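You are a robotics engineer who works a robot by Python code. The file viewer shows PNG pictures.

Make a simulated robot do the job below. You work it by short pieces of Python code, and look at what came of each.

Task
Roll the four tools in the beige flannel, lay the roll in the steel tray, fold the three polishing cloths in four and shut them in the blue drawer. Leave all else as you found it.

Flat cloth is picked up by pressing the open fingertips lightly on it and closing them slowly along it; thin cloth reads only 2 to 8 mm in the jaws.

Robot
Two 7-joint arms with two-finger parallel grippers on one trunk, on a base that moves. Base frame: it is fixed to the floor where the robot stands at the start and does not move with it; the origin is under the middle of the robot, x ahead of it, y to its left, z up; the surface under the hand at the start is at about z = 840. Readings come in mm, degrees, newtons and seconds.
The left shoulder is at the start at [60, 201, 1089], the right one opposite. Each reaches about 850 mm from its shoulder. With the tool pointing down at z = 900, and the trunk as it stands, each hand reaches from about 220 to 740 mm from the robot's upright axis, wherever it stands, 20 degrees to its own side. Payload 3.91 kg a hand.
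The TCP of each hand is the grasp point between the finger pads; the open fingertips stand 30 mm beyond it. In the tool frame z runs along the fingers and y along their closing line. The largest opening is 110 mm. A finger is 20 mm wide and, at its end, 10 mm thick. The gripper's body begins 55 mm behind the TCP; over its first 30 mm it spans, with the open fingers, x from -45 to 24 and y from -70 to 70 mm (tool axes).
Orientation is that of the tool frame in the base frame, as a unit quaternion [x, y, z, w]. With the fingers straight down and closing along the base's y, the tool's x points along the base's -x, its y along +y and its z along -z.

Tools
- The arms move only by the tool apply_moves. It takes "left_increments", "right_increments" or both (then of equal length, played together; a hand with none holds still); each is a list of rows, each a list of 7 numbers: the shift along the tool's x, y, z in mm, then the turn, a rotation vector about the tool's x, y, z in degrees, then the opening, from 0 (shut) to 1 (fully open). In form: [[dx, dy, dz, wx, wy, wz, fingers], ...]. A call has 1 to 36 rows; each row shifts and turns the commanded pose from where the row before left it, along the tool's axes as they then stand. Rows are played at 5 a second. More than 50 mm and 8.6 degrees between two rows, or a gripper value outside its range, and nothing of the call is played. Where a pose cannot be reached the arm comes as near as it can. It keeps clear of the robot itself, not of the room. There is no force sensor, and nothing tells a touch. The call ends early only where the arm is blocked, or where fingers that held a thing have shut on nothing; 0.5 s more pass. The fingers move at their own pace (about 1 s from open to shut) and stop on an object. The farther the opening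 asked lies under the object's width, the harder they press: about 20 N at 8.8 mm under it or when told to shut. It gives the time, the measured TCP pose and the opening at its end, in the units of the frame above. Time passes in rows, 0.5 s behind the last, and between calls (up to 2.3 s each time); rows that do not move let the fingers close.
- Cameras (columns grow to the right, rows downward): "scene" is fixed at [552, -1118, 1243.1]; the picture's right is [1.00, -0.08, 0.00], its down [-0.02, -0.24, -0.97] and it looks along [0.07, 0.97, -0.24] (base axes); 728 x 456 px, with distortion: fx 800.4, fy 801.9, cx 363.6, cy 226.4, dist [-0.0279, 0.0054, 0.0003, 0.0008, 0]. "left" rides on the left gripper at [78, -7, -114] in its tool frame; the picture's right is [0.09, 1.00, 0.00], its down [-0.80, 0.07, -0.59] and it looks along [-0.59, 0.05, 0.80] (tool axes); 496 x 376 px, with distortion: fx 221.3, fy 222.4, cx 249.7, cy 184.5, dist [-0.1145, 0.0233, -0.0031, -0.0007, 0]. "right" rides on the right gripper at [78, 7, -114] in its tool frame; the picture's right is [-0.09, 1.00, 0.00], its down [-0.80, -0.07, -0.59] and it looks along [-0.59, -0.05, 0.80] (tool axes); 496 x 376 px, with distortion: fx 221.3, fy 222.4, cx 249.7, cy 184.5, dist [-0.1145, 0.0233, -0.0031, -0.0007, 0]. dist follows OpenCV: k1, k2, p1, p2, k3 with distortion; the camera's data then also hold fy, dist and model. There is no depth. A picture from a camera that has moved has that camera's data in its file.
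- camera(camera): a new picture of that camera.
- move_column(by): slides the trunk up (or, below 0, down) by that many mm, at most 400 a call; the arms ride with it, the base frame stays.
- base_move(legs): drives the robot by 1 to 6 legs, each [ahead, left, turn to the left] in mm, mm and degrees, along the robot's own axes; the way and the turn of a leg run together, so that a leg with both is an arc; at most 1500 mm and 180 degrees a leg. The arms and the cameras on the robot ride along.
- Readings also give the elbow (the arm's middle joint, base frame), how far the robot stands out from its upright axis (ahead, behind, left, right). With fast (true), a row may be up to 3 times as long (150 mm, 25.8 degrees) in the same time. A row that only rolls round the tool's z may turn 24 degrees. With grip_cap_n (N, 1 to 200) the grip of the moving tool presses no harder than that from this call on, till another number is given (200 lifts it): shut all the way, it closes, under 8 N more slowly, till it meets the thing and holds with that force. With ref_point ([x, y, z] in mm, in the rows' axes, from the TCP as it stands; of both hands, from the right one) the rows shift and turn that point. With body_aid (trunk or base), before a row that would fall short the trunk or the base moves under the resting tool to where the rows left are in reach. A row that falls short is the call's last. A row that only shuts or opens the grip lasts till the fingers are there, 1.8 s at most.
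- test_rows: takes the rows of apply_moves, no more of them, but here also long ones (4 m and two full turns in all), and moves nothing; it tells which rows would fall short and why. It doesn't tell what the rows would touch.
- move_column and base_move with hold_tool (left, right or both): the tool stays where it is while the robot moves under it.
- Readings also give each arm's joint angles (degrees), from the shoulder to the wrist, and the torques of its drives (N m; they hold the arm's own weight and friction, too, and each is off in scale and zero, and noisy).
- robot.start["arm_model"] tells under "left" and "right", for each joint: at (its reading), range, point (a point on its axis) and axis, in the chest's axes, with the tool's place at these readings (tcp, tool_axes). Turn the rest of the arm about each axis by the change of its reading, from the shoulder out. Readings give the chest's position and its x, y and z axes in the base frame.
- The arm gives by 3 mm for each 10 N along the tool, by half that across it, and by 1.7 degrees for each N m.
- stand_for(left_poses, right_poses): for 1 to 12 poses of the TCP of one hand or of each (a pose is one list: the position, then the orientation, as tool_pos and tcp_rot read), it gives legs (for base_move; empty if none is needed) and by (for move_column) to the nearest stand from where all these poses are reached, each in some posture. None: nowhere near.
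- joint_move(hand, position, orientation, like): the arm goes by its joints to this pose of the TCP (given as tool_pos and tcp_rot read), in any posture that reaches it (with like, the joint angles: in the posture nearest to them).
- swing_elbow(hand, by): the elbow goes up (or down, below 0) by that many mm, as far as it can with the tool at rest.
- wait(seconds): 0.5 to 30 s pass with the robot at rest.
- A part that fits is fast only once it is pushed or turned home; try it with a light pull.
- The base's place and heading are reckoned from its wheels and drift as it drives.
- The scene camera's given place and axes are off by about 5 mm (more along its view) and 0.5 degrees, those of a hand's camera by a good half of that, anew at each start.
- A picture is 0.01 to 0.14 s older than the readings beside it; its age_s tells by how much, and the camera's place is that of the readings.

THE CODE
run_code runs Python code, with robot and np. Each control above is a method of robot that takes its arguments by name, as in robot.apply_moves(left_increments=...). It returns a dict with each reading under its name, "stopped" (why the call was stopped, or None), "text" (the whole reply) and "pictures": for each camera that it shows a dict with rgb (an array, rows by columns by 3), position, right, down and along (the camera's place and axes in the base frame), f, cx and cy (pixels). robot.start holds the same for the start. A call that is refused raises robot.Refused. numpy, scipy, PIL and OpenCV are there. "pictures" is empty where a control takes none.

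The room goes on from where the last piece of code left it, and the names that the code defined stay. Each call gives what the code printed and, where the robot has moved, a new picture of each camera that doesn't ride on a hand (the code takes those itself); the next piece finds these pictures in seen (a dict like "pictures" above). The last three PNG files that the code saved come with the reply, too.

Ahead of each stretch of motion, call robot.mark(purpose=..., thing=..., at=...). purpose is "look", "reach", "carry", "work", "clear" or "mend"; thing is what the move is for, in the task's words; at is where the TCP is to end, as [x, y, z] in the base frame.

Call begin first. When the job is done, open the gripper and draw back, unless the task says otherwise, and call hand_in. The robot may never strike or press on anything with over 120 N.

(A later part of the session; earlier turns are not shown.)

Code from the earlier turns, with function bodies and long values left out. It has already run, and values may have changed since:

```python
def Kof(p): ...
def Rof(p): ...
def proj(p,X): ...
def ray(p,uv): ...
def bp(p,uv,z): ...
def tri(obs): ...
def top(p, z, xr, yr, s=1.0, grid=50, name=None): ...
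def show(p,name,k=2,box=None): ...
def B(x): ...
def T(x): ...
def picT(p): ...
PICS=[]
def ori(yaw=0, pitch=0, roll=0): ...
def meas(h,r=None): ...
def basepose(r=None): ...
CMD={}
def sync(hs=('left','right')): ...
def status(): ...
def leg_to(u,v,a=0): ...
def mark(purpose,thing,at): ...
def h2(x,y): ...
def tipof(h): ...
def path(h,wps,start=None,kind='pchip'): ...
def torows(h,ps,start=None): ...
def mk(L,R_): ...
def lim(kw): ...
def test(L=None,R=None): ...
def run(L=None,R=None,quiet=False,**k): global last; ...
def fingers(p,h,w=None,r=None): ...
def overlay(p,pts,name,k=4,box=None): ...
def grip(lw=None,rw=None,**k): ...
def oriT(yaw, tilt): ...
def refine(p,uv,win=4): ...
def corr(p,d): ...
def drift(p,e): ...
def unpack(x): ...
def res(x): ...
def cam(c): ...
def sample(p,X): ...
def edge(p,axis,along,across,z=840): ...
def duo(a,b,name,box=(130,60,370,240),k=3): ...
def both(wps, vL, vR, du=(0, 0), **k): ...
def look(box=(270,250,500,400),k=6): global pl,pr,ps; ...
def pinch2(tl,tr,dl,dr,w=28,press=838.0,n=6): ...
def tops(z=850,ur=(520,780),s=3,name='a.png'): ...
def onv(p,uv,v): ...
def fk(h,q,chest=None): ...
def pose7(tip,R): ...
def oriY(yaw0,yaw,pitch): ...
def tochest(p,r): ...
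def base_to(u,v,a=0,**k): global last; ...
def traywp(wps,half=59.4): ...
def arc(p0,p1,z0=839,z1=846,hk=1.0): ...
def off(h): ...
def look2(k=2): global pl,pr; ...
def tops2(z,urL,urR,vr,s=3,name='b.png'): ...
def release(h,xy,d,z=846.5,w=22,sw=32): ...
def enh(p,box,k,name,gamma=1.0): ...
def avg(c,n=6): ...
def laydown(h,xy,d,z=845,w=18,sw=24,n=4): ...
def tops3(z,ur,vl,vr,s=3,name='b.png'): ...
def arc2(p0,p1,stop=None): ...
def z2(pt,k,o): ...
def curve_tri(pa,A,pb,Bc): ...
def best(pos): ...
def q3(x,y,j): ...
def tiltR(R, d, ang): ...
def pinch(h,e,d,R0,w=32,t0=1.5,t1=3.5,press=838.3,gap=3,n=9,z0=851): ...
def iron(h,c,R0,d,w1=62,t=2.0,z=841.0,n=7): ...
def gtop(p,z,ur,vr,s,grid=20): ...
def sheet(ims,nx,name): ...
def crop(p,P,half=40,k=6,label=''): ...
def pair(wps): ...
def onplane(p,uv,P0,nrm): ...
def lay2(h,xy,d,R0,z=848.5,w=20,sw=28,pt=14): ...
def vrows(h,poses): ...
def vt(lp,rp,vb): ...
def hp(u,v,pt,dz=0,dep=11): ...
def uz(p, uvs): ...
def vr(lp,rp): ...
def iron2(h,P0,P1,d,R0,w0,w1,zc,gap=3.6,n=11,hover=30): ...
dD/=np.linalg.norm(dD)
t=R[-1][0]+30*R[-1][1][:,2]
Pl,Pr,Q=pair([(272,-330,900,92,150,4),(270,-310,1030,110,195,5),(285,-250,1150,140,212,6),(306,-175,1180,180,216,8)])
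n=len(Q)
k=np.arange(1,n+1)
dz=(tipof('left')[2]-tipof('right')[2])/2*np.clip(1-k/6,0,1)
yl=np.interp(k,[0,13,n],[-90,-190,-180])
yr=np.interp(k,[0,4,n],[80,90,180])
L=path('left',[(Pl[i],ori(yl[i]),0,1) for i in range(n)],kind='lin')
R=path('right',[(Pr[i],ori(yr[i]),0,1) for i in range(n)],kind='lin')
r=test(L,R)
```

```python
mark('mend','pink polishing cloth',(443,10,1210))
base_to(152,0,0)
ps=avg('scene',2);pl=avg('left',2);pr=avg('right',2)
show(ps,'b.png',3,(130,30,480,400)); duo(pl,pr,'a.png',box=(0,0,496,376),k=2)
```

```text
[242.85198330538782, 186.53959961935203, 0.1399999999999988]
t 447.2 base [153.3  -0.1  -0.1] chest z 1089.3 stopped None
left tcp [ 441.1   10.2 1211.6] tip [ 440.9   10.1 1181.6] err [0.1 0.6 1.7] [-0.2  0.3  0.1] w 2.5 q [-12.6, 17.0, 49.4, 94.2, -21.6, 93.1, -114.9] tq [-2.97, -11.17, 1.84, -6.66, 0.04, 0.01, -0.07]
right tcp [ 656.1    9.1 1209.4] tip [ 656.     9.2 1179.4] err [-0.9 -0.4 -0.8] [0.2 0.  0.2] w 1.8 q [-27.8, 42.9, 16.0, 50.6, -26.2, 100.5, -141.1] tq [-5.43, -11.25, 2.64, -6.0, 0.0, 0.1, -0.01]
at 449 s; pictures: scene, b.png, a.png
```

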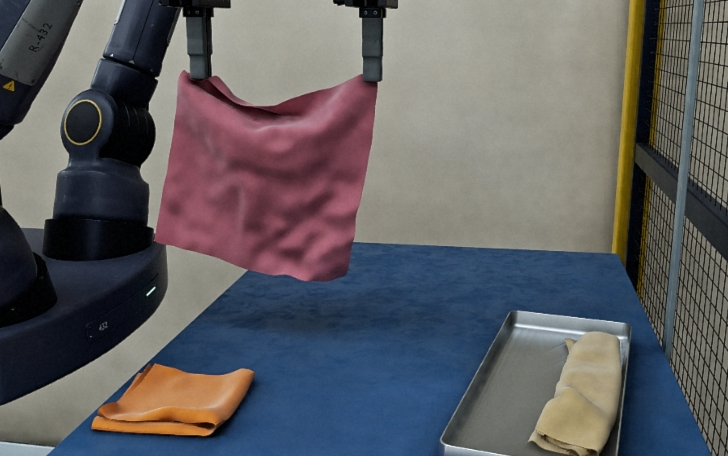

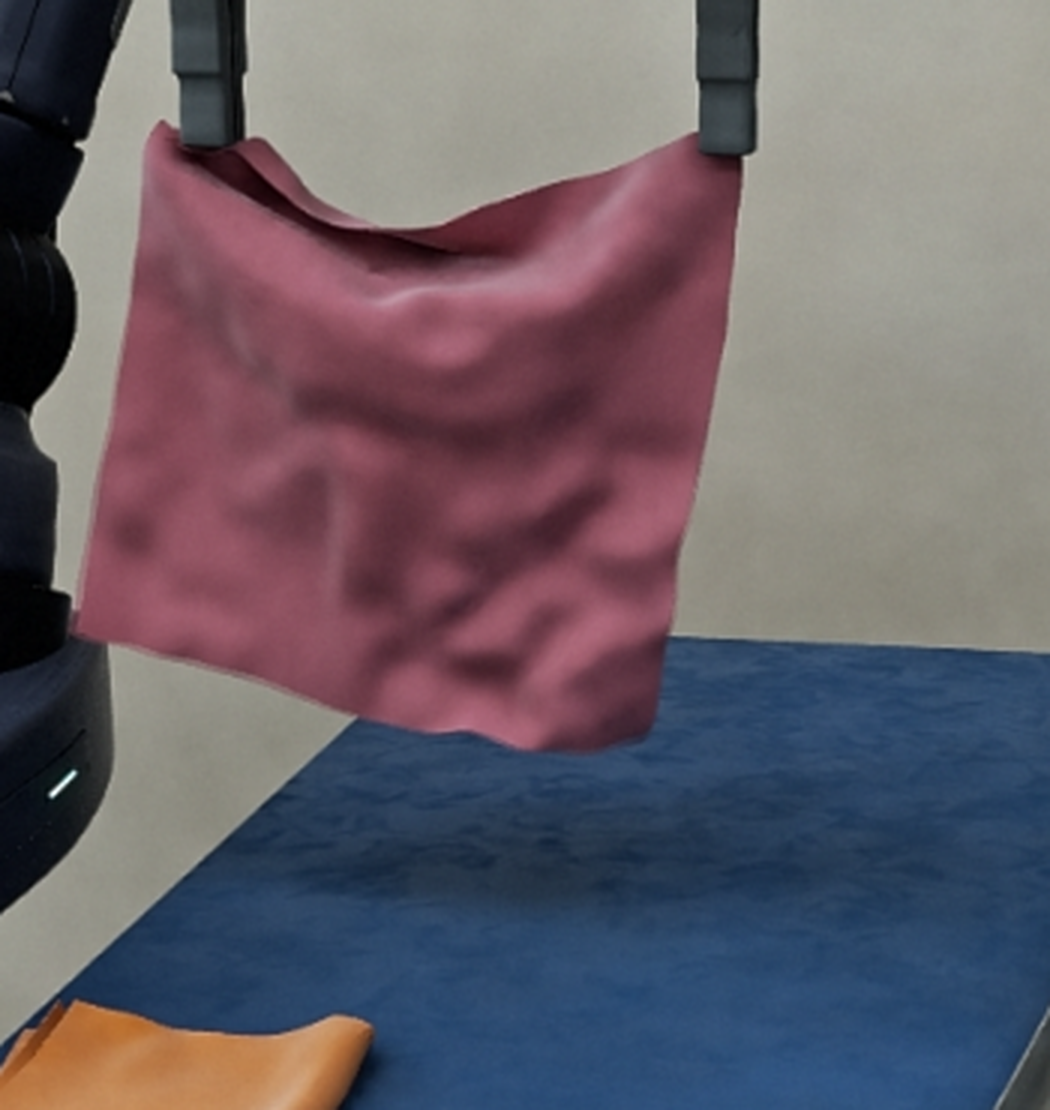

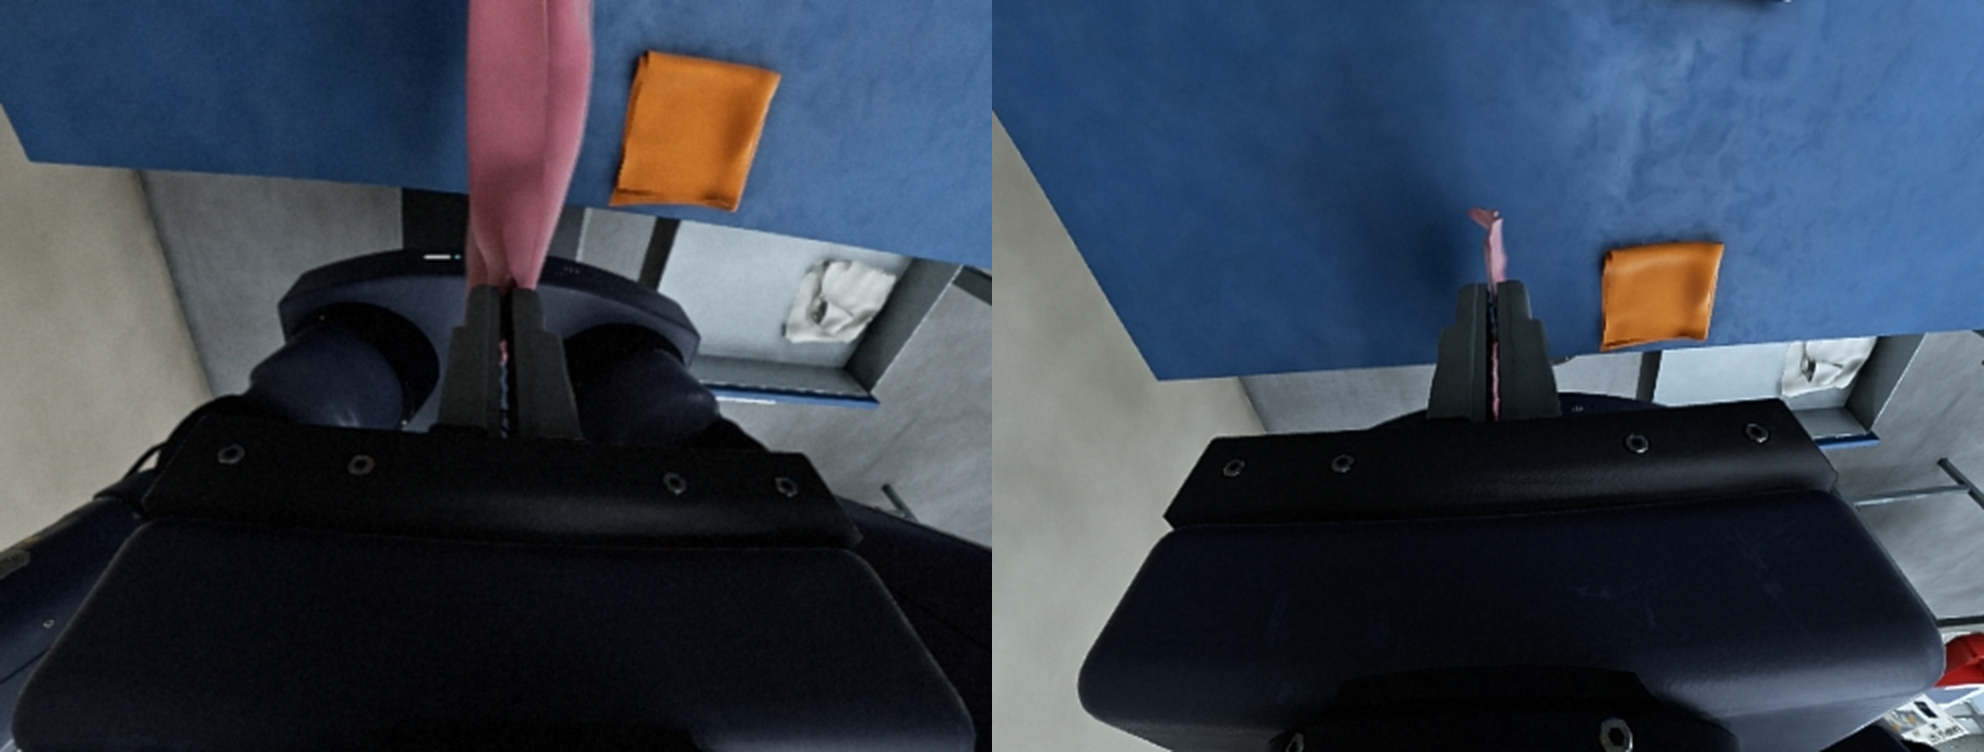

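```python
print(status() if callable(status) else None)
```

```text
t 447.2 base [153.3  -0.1  -0.1] chest z 1089.3 stopped None
left tcp [ 441.1   10.2 1211.6] tip [ 440.9   10.1 1181.6] err [0.1 0.6 1.7] [-0.2  0.3  0.1] w 2.5 q [-12.6, 17.0, 49.4, 94.2, -21.6, 93.1, -114.9] tq [-2.97, -11.17, 1.84, -6.66, 0.04, 0.01, -0.07]
right tcp [ 656.1    9.1 1209.4] tip [ 656.     9.2 1179.4] err [-0.9 -0.4 -0.8] [0.2 0.  0.2] w 1.8 q [-27.8, 42.9, 16.0, 50.6, -26.2, 100.5, -141.1] tq [-5.43, -11.25, 2.64, -6.0, 0.0, 0.1, -0.01]
None
at 449 s; pictures: none, as the robot has not moved
```

```python
ps=cam('scene'); pl=cam('left'); pr=cam('right')
show(ps,'s.png',2)
duo(pl,pr,'d.png')
```

```text
at 449 s; pictures: s.png, d.png
```

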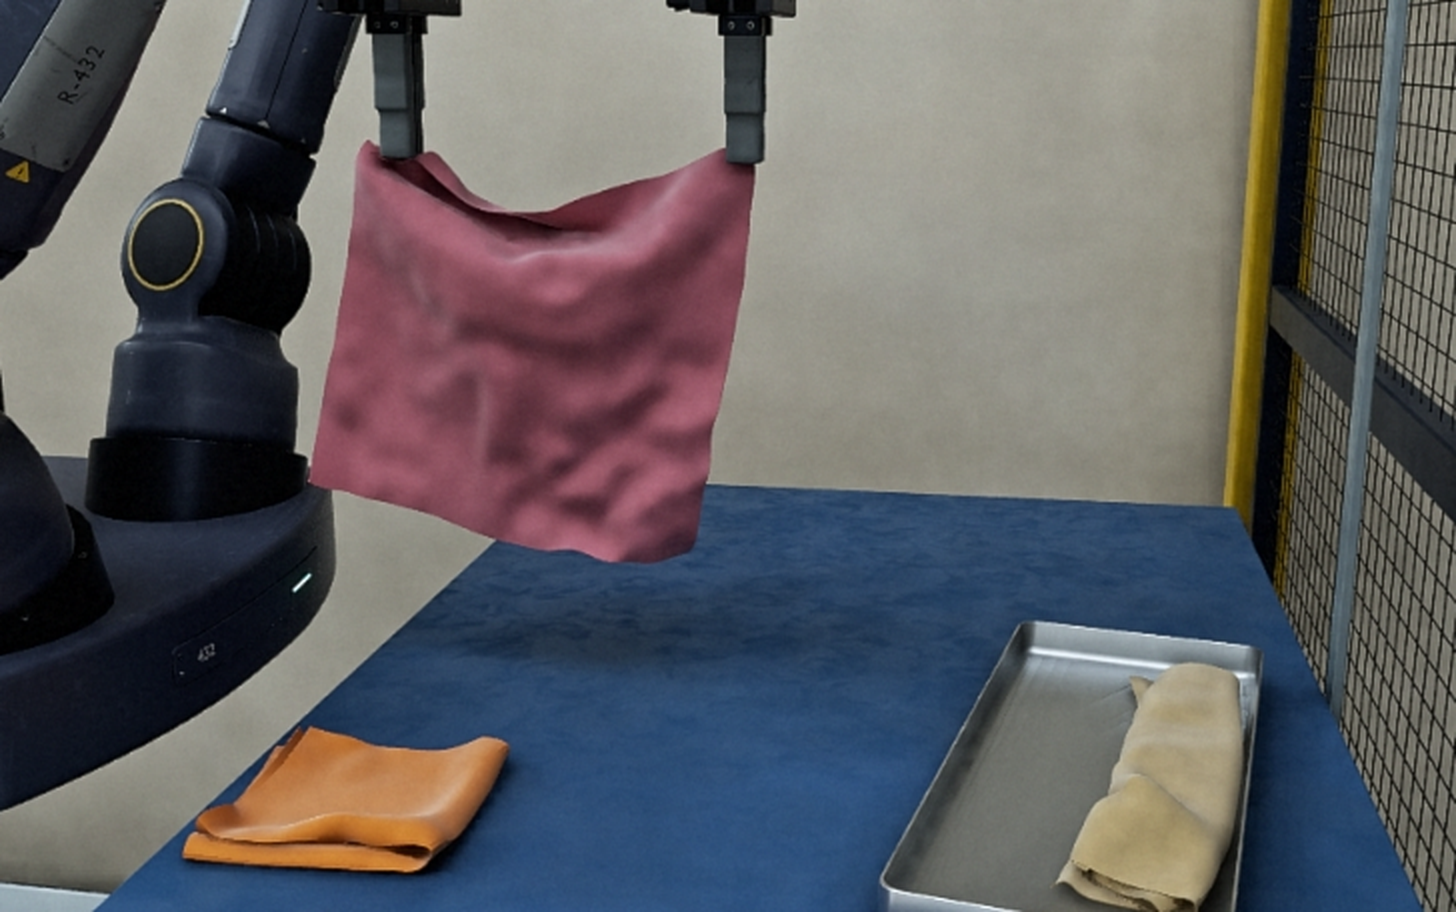

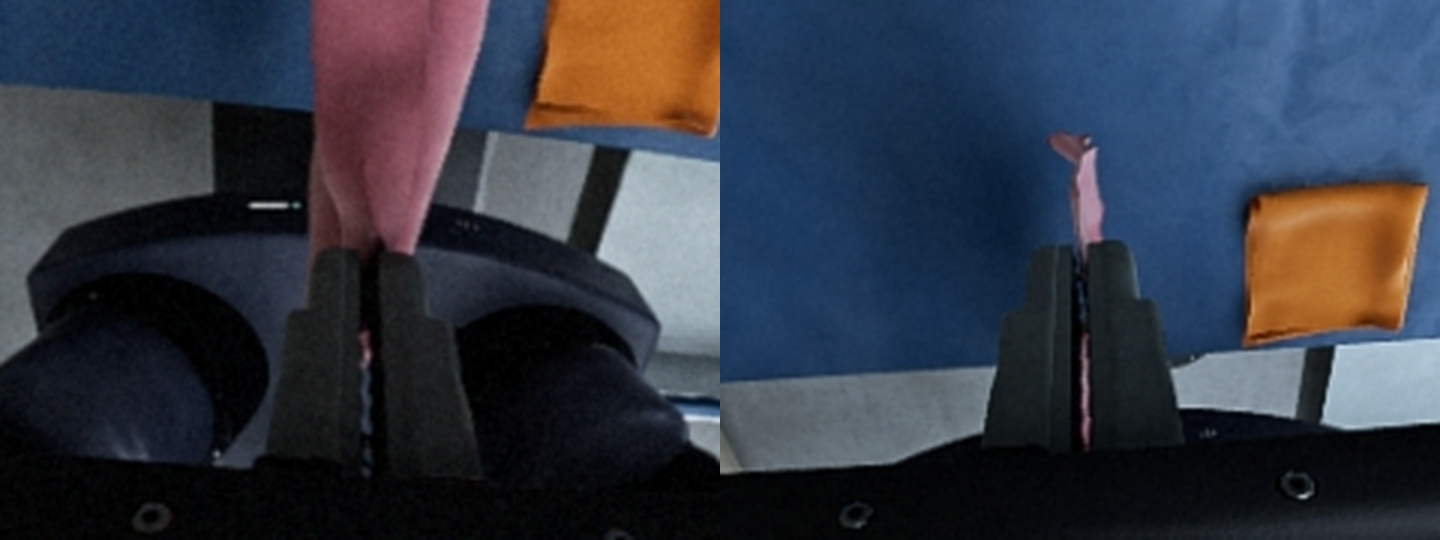

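```python
ps=avg('scene',6)
pts={'nearTop':(365,140),'nearTop2':(435,151),'leftpinch':(400,158),'nearBot':(310,483),'farTop':(755,165),'farTop2':(725,148),'farBot':(692,550),'bot':(630,562),'sag':(540,212),'sag2':(540,258)}
for k,v in pts.items(): print(k,onplane(ps,np.array(v)/2,[0,10,0],np.array([0,1.,0])).round(0))
enh(ps,(140,50,400,300),5,'a.png',0.8)
pl=avg('left',4); pr=avg('right',4)
duo(pl,pr,'d.png',box=(100,0,400,240),k=3)
```

```text
nearTop [ 417.   10. 1192.]
nearTop2 [ 462.   10. 1185.]
leftpinch [ 439.   10. 1181.]
nearBot [365.  10. 970.]
farTop [ 662.   10. 1178.]
farTop2 [ 644.   10. 1188.]
farBot [622.  10. 937.]
bot [581.  10. 927.]
sag [ 528.   10. 1149.]
sag2 [ 527.   10. 1121.]
at 449 s; pictures: a.png, d.png
```

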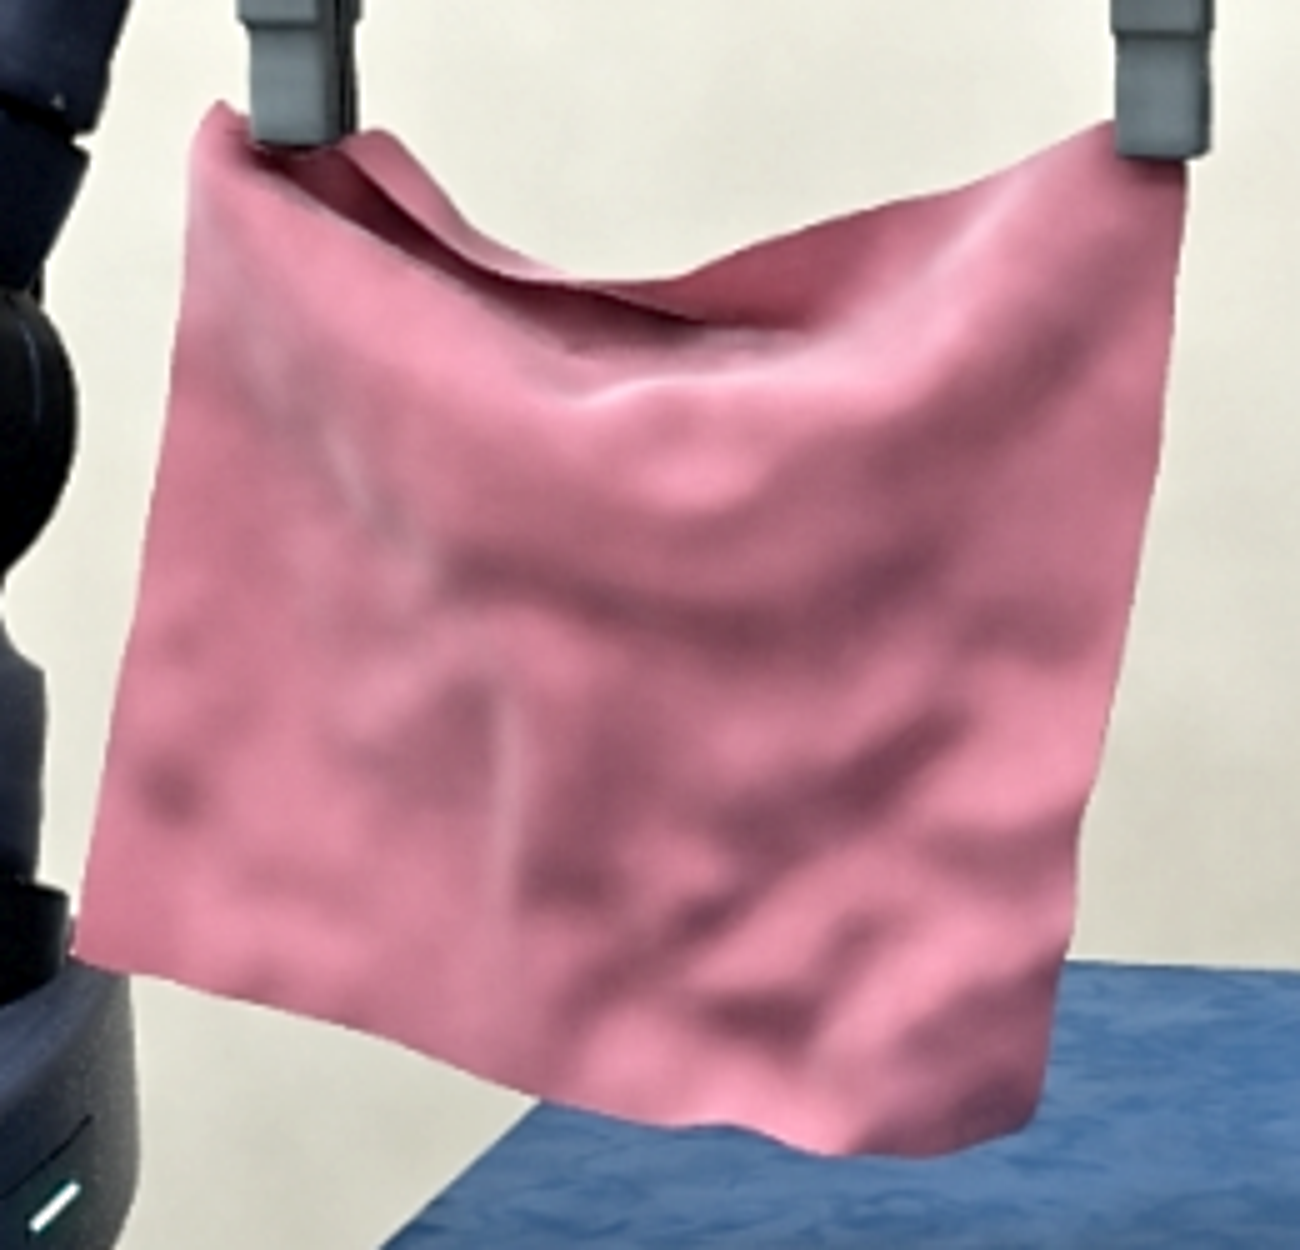

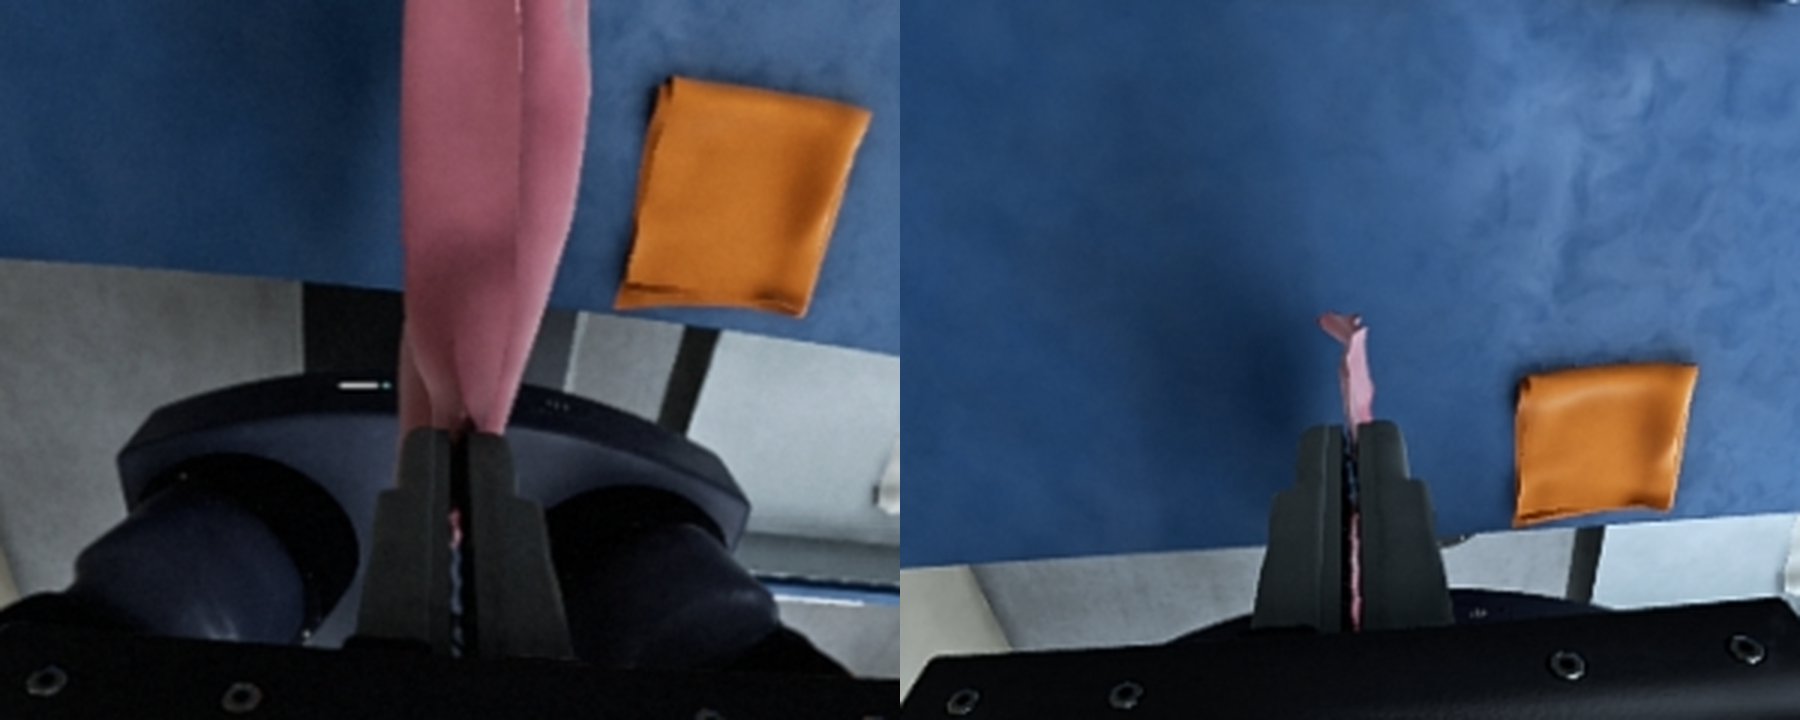

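```python
print(len(PICS))
for i,p in enumerate(PICS[-24:]): print(len(PICS)-24+i,p['name'],p['position'].round(0))
enh(pl,(190,60,320,220),7,'a.png',0.7)
```

```text
122
98 scene [ 813. -944. 1242.]
99 left [ 404.  -52. 1015.]
100 right [ 408. -319. 1024.]
101 scene [ 813. -944. 1242.]
102 left [ 471. -381. 1024.]
103 right [ 426. -761. 1076.]
104 left [ 589. -743. 1024.]
105 right [ 360. -709. 1031.]
106 left [ 590. -737.  980.]
107 right [ 359. -702.  987.]
108 left [ 600. -546. 1027.]
109 right [ 370. -512. 1035.]
110 left [ 605. -461. 1014.]
111 right [ 374. -428. 1021.]
112 left [ 670. -383. 1018.]
113 right [ 702. -641. 1026.]
114 left [ 664. -385.  981.]
115 right [ 696. -641.  987.]
116 left [ 664. -385.  981.]
117 right [ 696. -641.  987.]
118 left [ 213. -191. 1146.]
119 scene [ 813. -944. 1242.]
120 left [ 518.   21. 1320.]
121 right [ 735.    1. 1325.]
at 449 s; pictures: a.png
```

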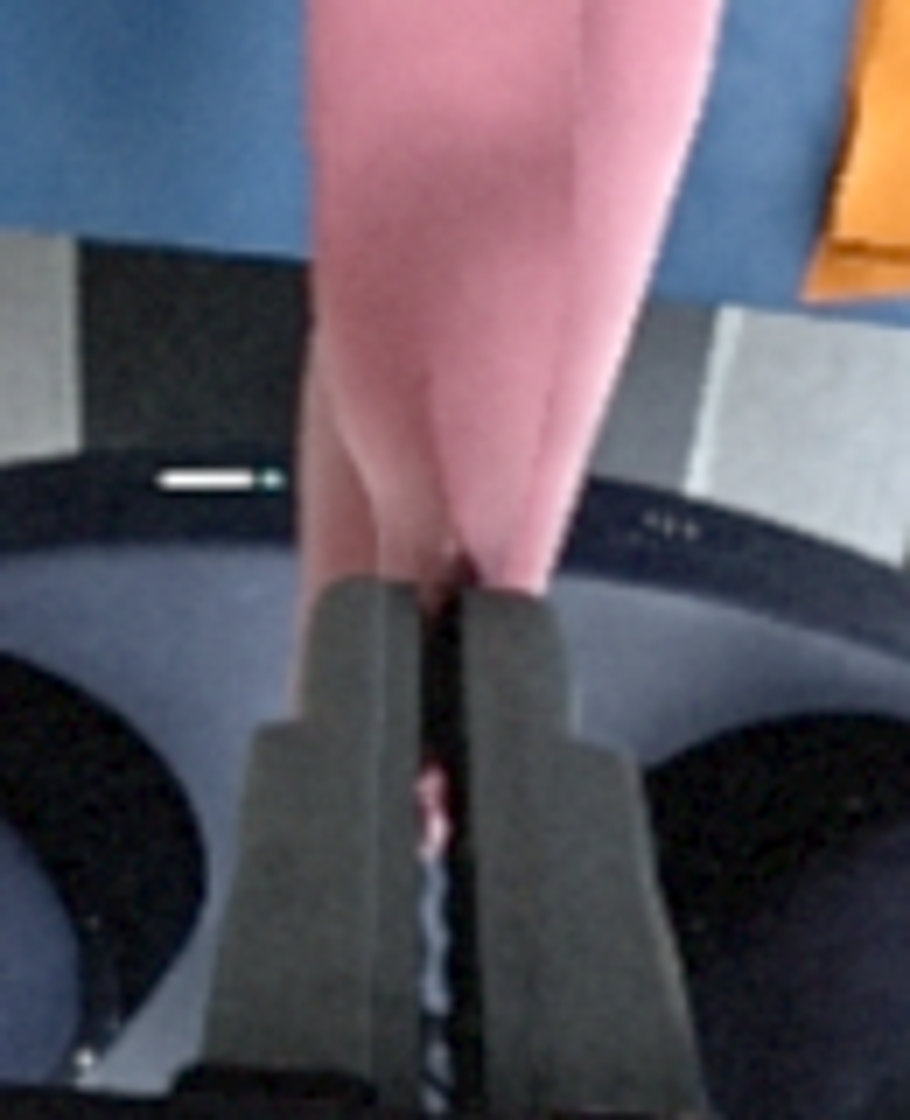

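```python
def smooth(p0,p1,n):
    s=np.arange(1,n+1)/n; s=s*s*(3-2*s); return [(np.array(p0)+(np.array(p1)-np.array(p0))*f,None,None,1) for f in s]
tl=CMD['left'][0]+30*CMD['left'][1][:,2]; tr=CMD['right'][0]+30*CMD['right'][1][:,2]
L=path('left',smooth(tl,(443,178,1093),10)+[(None,None,None,3)],kind='lin')
R=path('right',smooth(tr,(667,178,1131),10)+[(None,None,None,3)],kind='lin')
# check the later poses too
Rl,Rr=CMD['left'][1],CMD['right'][1]
print(vr([((443,178,1093),Rl),((443,55,990),Rl),((443,-33,916),Rl),((443,14,912),Rl),((443,110,846),Rl),((443,150,846),Rl)],[((667,178,1131),Rr),((667,55,1025),Rr),((667,-52,948),Rr),((667,16,945),Rr),((667,145,846),Rr),((667,175,846),Rr)]))
r=test(L,R)
```

```text
every row is in reach
{'left_increments': (np.float64(28.0), np.float64(0.0), 13), 'right_increments': (np.float64(26.0), np.float64(0.0), 13)}
every row is in reach
at 449 s; pictures: scene
```

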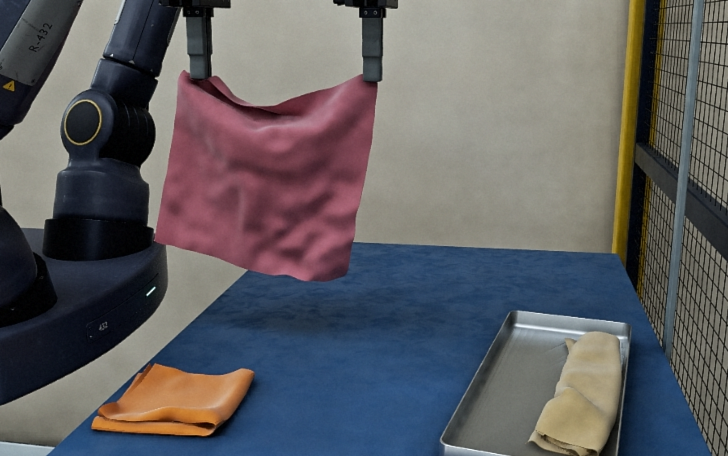

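```python
mark('carry','pink polishing cloth',(667,178,1161))
run(L,R)
ps=avg('scene',4); pl=avg('left',3); pr=avg('right',3)
enh(ps,(140,70,420,330),4,'a.png',0.8)
duo(pl,pr,'d.png',box=(100,0,400,240),k=3)
```

```text
t 453.6 base [153.2  -0.2  -0.1] chest z 1088.3 stopped None
left tcp [ 442.8  177.8 1124. ] tip [ 442.7  177.7 1094. ] err [-0.2 -0.1  1. ] [-0.3  0.2  0.1] w 2.5 q [11.4, -7.3, 33.0, 118.3, -14.9, 76.0, -154.1] tq [-1.81, -5.56, 1.09, -6.94, -0.06, 0.08, -0.04]
right tcp [ 664.9  177.8 1160.6] tip [ 664.9  177.9 1130.6] err [-2.2 -0.3 -0.4] [ 0.4 -0.2  0.1] w 1.8 q [-43.1, 77.9, 78.5, 3.8, -92.7, 115.2, -137.8] tq [-5.7, -15.05, 1.2, 1.14, 0.05, 0.07, -0.01]
at 455 s; pictures: scene, a.png, d.png
```

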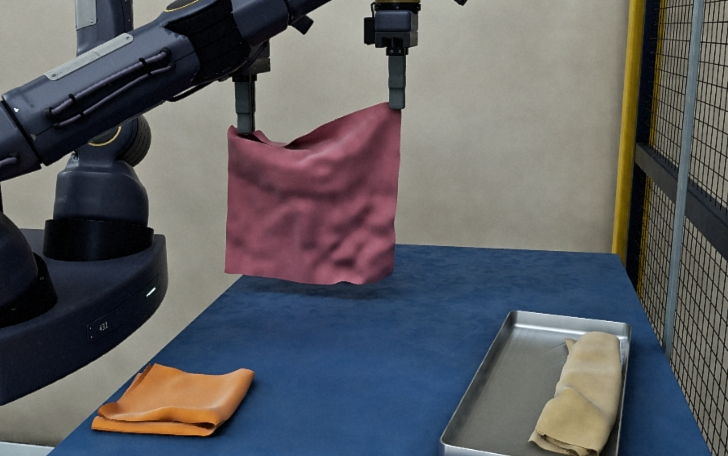

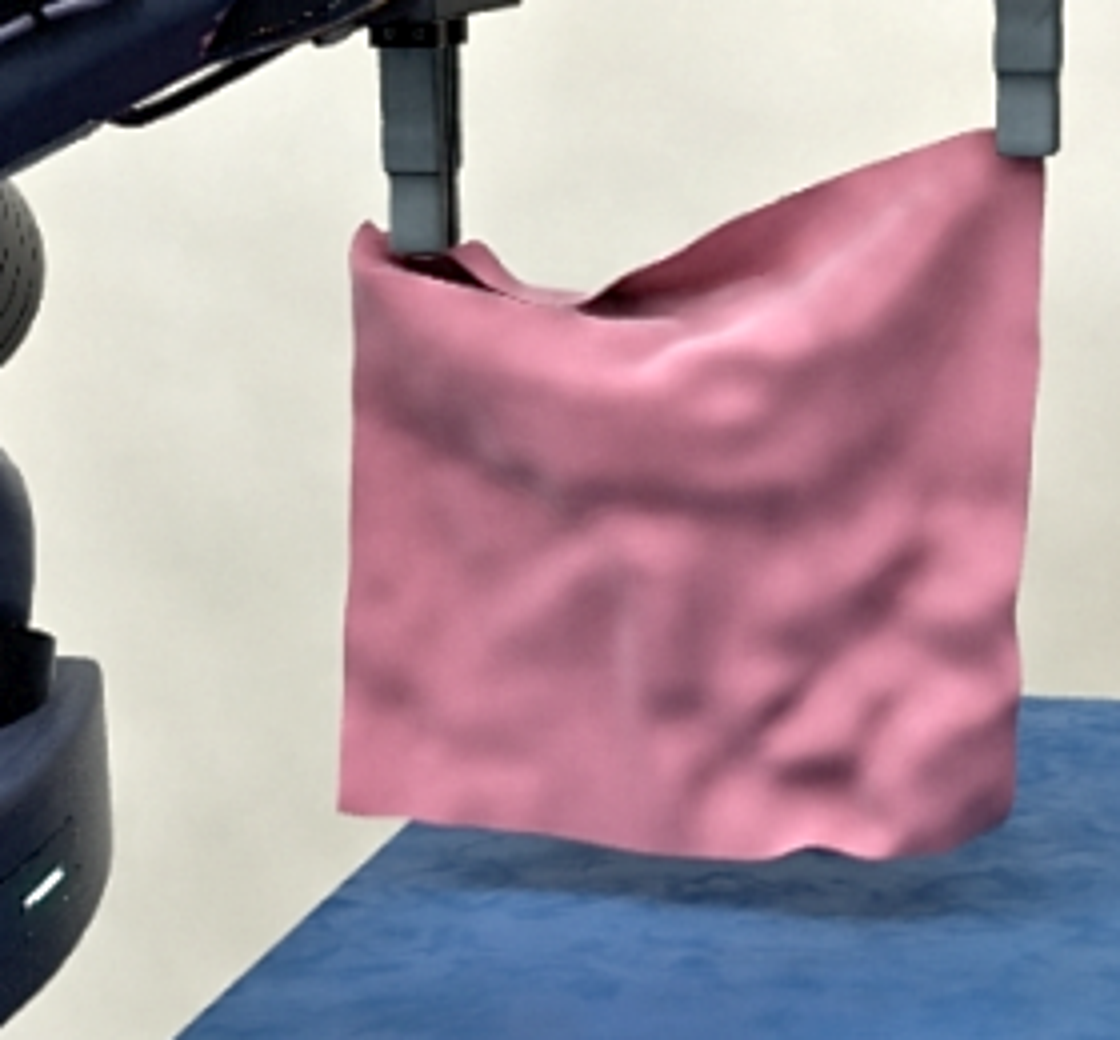

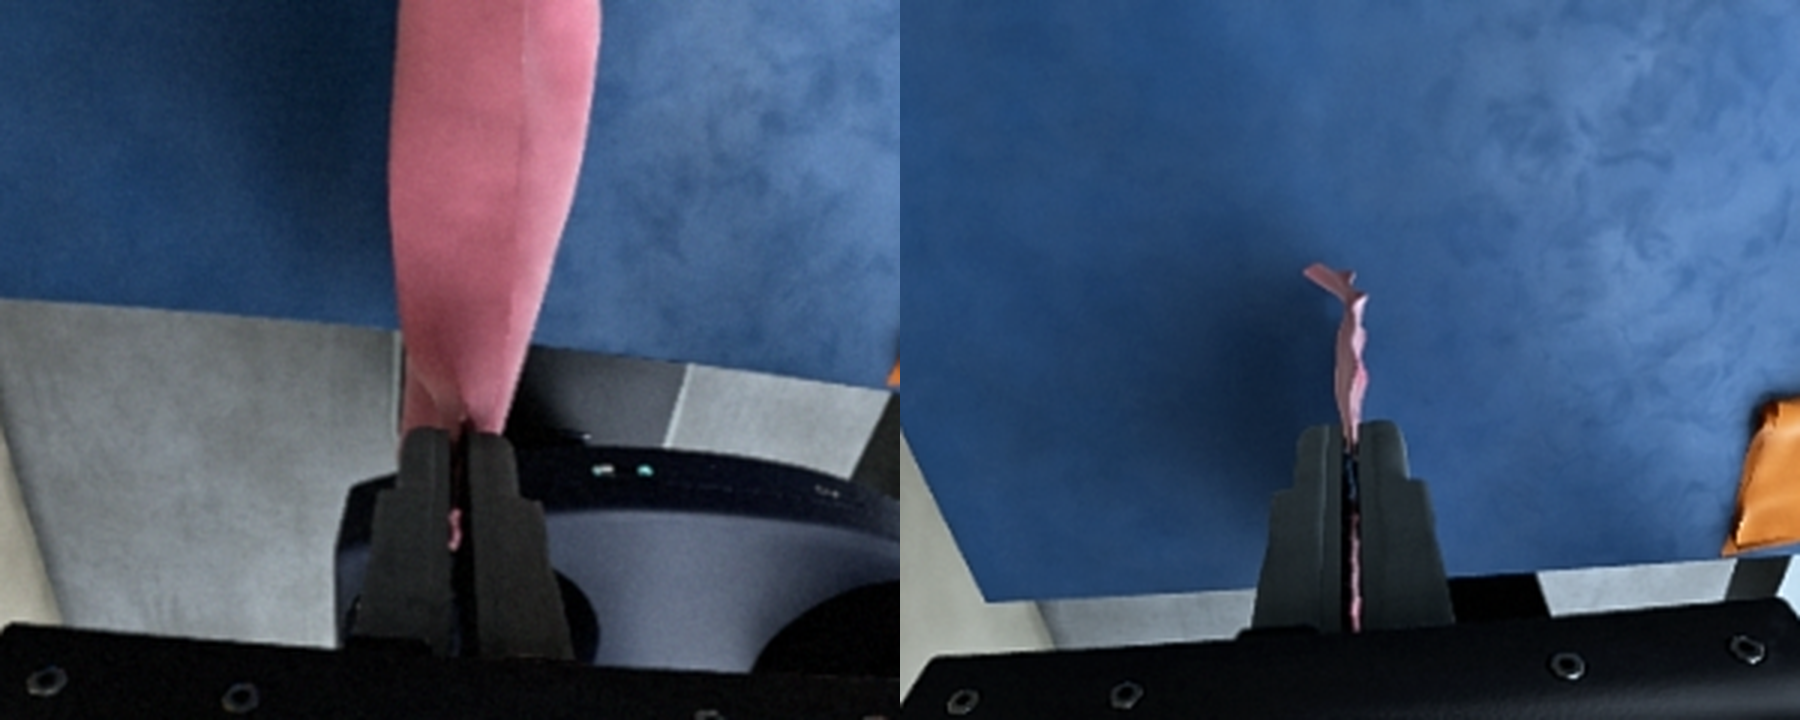

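```python
for k,v in {'nb':(225,273),'fb':(393,273.7),'low':(372.5,284.5),'mid':(320,284),'nt':(231.5,126)}.items(): print(k,onplane(ps,np.array(v),[0,178,0],np.array([0,1.,0])).round(0))
print(bp(pr,np.array([[100+(1305-900)/3,272/3]]),880))
Lw=[((443,150,1056),None,None,3),((443,68,988),None,None,5),((443,-30,918),None,None,6),(None,None,None,1)]
Rw=[((668,147,1094),None,None,3),((668,58,1026),None,None,5),((668,-50,950),None,None,6),(None,None,None,1)]
L=path('left',Lw);R=path('right',Rw); r=test(L,R)
```

```text
nb [398. 178. 876.]
fb [659. 178. 889.]
low [628. 178. 870.]
mid [548. 178. 867.]
nt [ 419.  178. 1103.]
[[653.7 204.6 880. ]]
{'left_increments': (np.float64(26.3), np.float64(0.0), 15), 'right_increments': (np.float64(28.8), np.float64(0.0), 15)}
every row is in reach
at 455 s; pictures: scene
```

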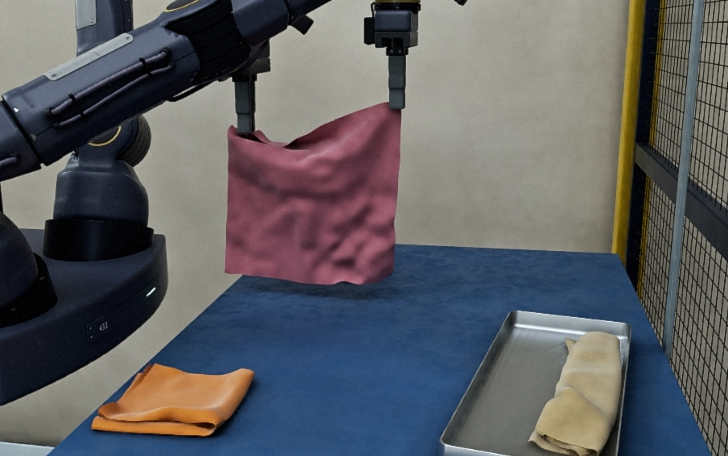

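```python
mark('work','pink polishing cloth',(668,-50,980))
run(L,R)
ps=avg('scene',4); pl=avg('left',3); pr=avg('right',3)
enh(ps,(130,170,430,380),4,'a.png',0.8)
tops3(841,(370,720),(-80,220),(-80,220),2.4,'b.png')
```

```text
t 458.3 base [153.2  -0.2  -0.1] chest z 1089.3 stopped None
left tcp [442.  -30.3 950.5] tip [441.7 -30.3 920.5] err [-1.1 -0.2  2.5] [-0.2  0.3  0.1] w 2.5 q [-21.1, 42.1, 31.3, 118.6, -45.1, 50.8, -94.4] tq [-3.92, -16.58, 2.36, -3.74, -0.02, -0.14, -0.12]
right tcp [666.9 -49.3 979.5] tip [666.9 -49.2 949.5] err [-1.2  0.6 -0.5] [ 0.4 -0.1  0.2] w 2.0 q [14.7, 66.0, 66.3, 83.1, -72.0, 88.7, -119.7] tq [-6.55, -11.53, 6.03, -1.99, -0.03, 0.07, -0.02]
at 459 s; pictures: scene, a.png, b.png
```

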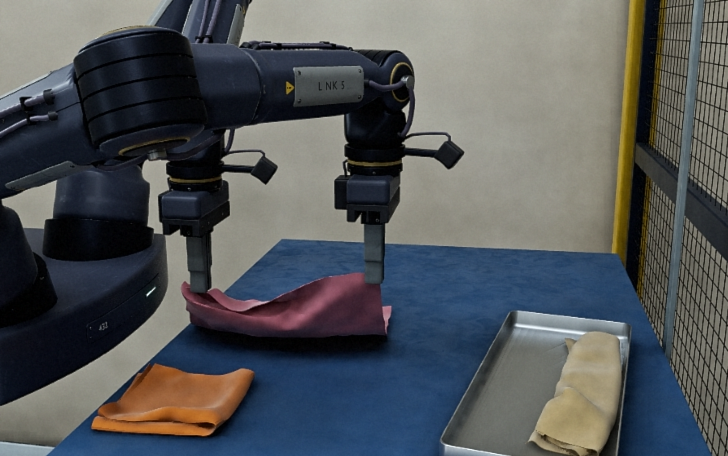

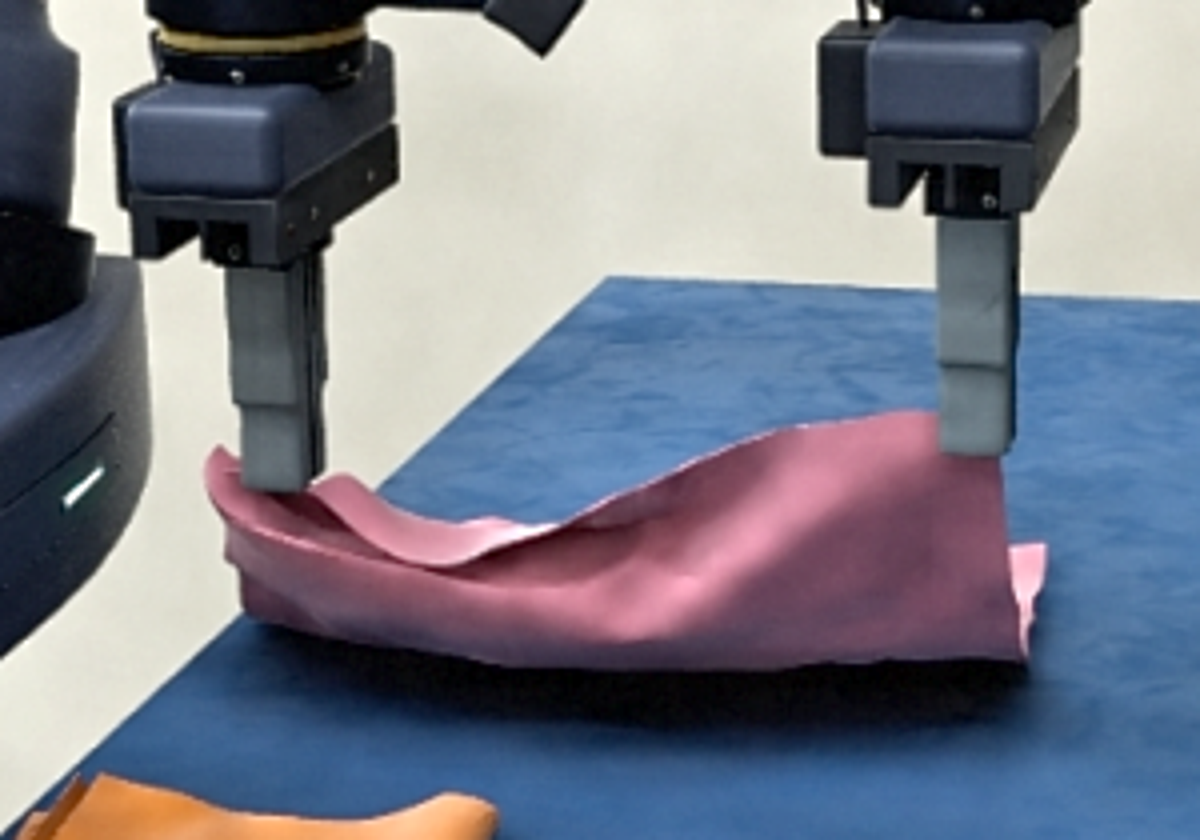

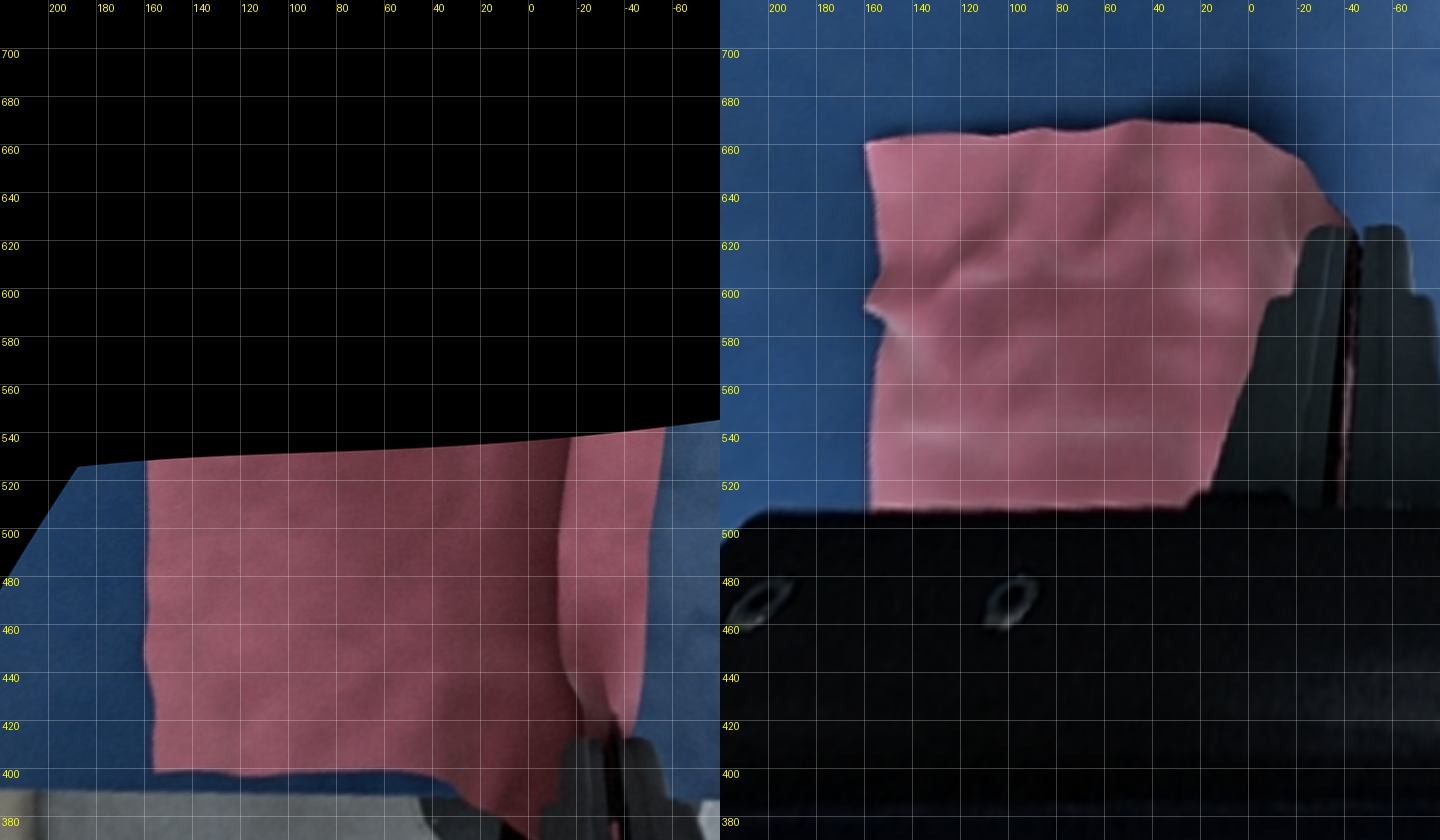

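```python
Lw=[((437,20,915),None,None,3),((432,52,900),None,None,2),((430,78,880),None,None,2),((429,104,856),None,None,3),(None,None,None,1)]
Rw=[((665,20,947),None,None,3),((665,65,925),None,None,2),((665,103,895),None,None,2),((665,141,860),None,None,3),(None,None,None,1)]
L=path('left',Lw);R=path('right',Rw); r=test(L,R)
if 'every row' in r['text']:
    mark('work','pink polishing cloth',(665,141,890))
    run(L,R)
    ps=avg('scene',4); pl=avg('left',3); pr=avg('right',3)
    enh(ps,(170,220,430,380),5,'a.png',0.8)
    tops3(844,(370,720),(-20,200),(-20,200),3,'b.png')
```

```text
{'left_increments': (np.float64(18.2), np.float64(0.0), 11), 'right_increments': (np.float64(25.9), np.float64(0.0), 11)}
every row is in reach
t 461.8 base [153.2  -0.2  -0.1] chest z 1090.2 stopped None
left tcp [428.2 102.6 887.7] tip [427.9 102.5 857.7] err [-0.9 -1.4  1.7] [-0.2  0.3  0.1] w 2.5 q [-6.6, 36.4, 19.3, 137.4, -63.4, 33.5, -95.5] tq [-4.19, -13.38, 1.7, -1.67, 0.06, 0.06, -0.06]
right tcp [664.3 141.7 889.8] tip [664.1 141.8 859.8] err [-0.8  0.6 -0.2] [0.3 0.  0.2] w 2.0 q [-11.2, 86.6, 58.3, 59.3, -77.7, 83.3, -112.7] tq [-6.86, -13.94, 5.4, -0.9, -0.03, 0.1, -0.04]
at 462 s; pictures: scene, a.png, b.png
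```

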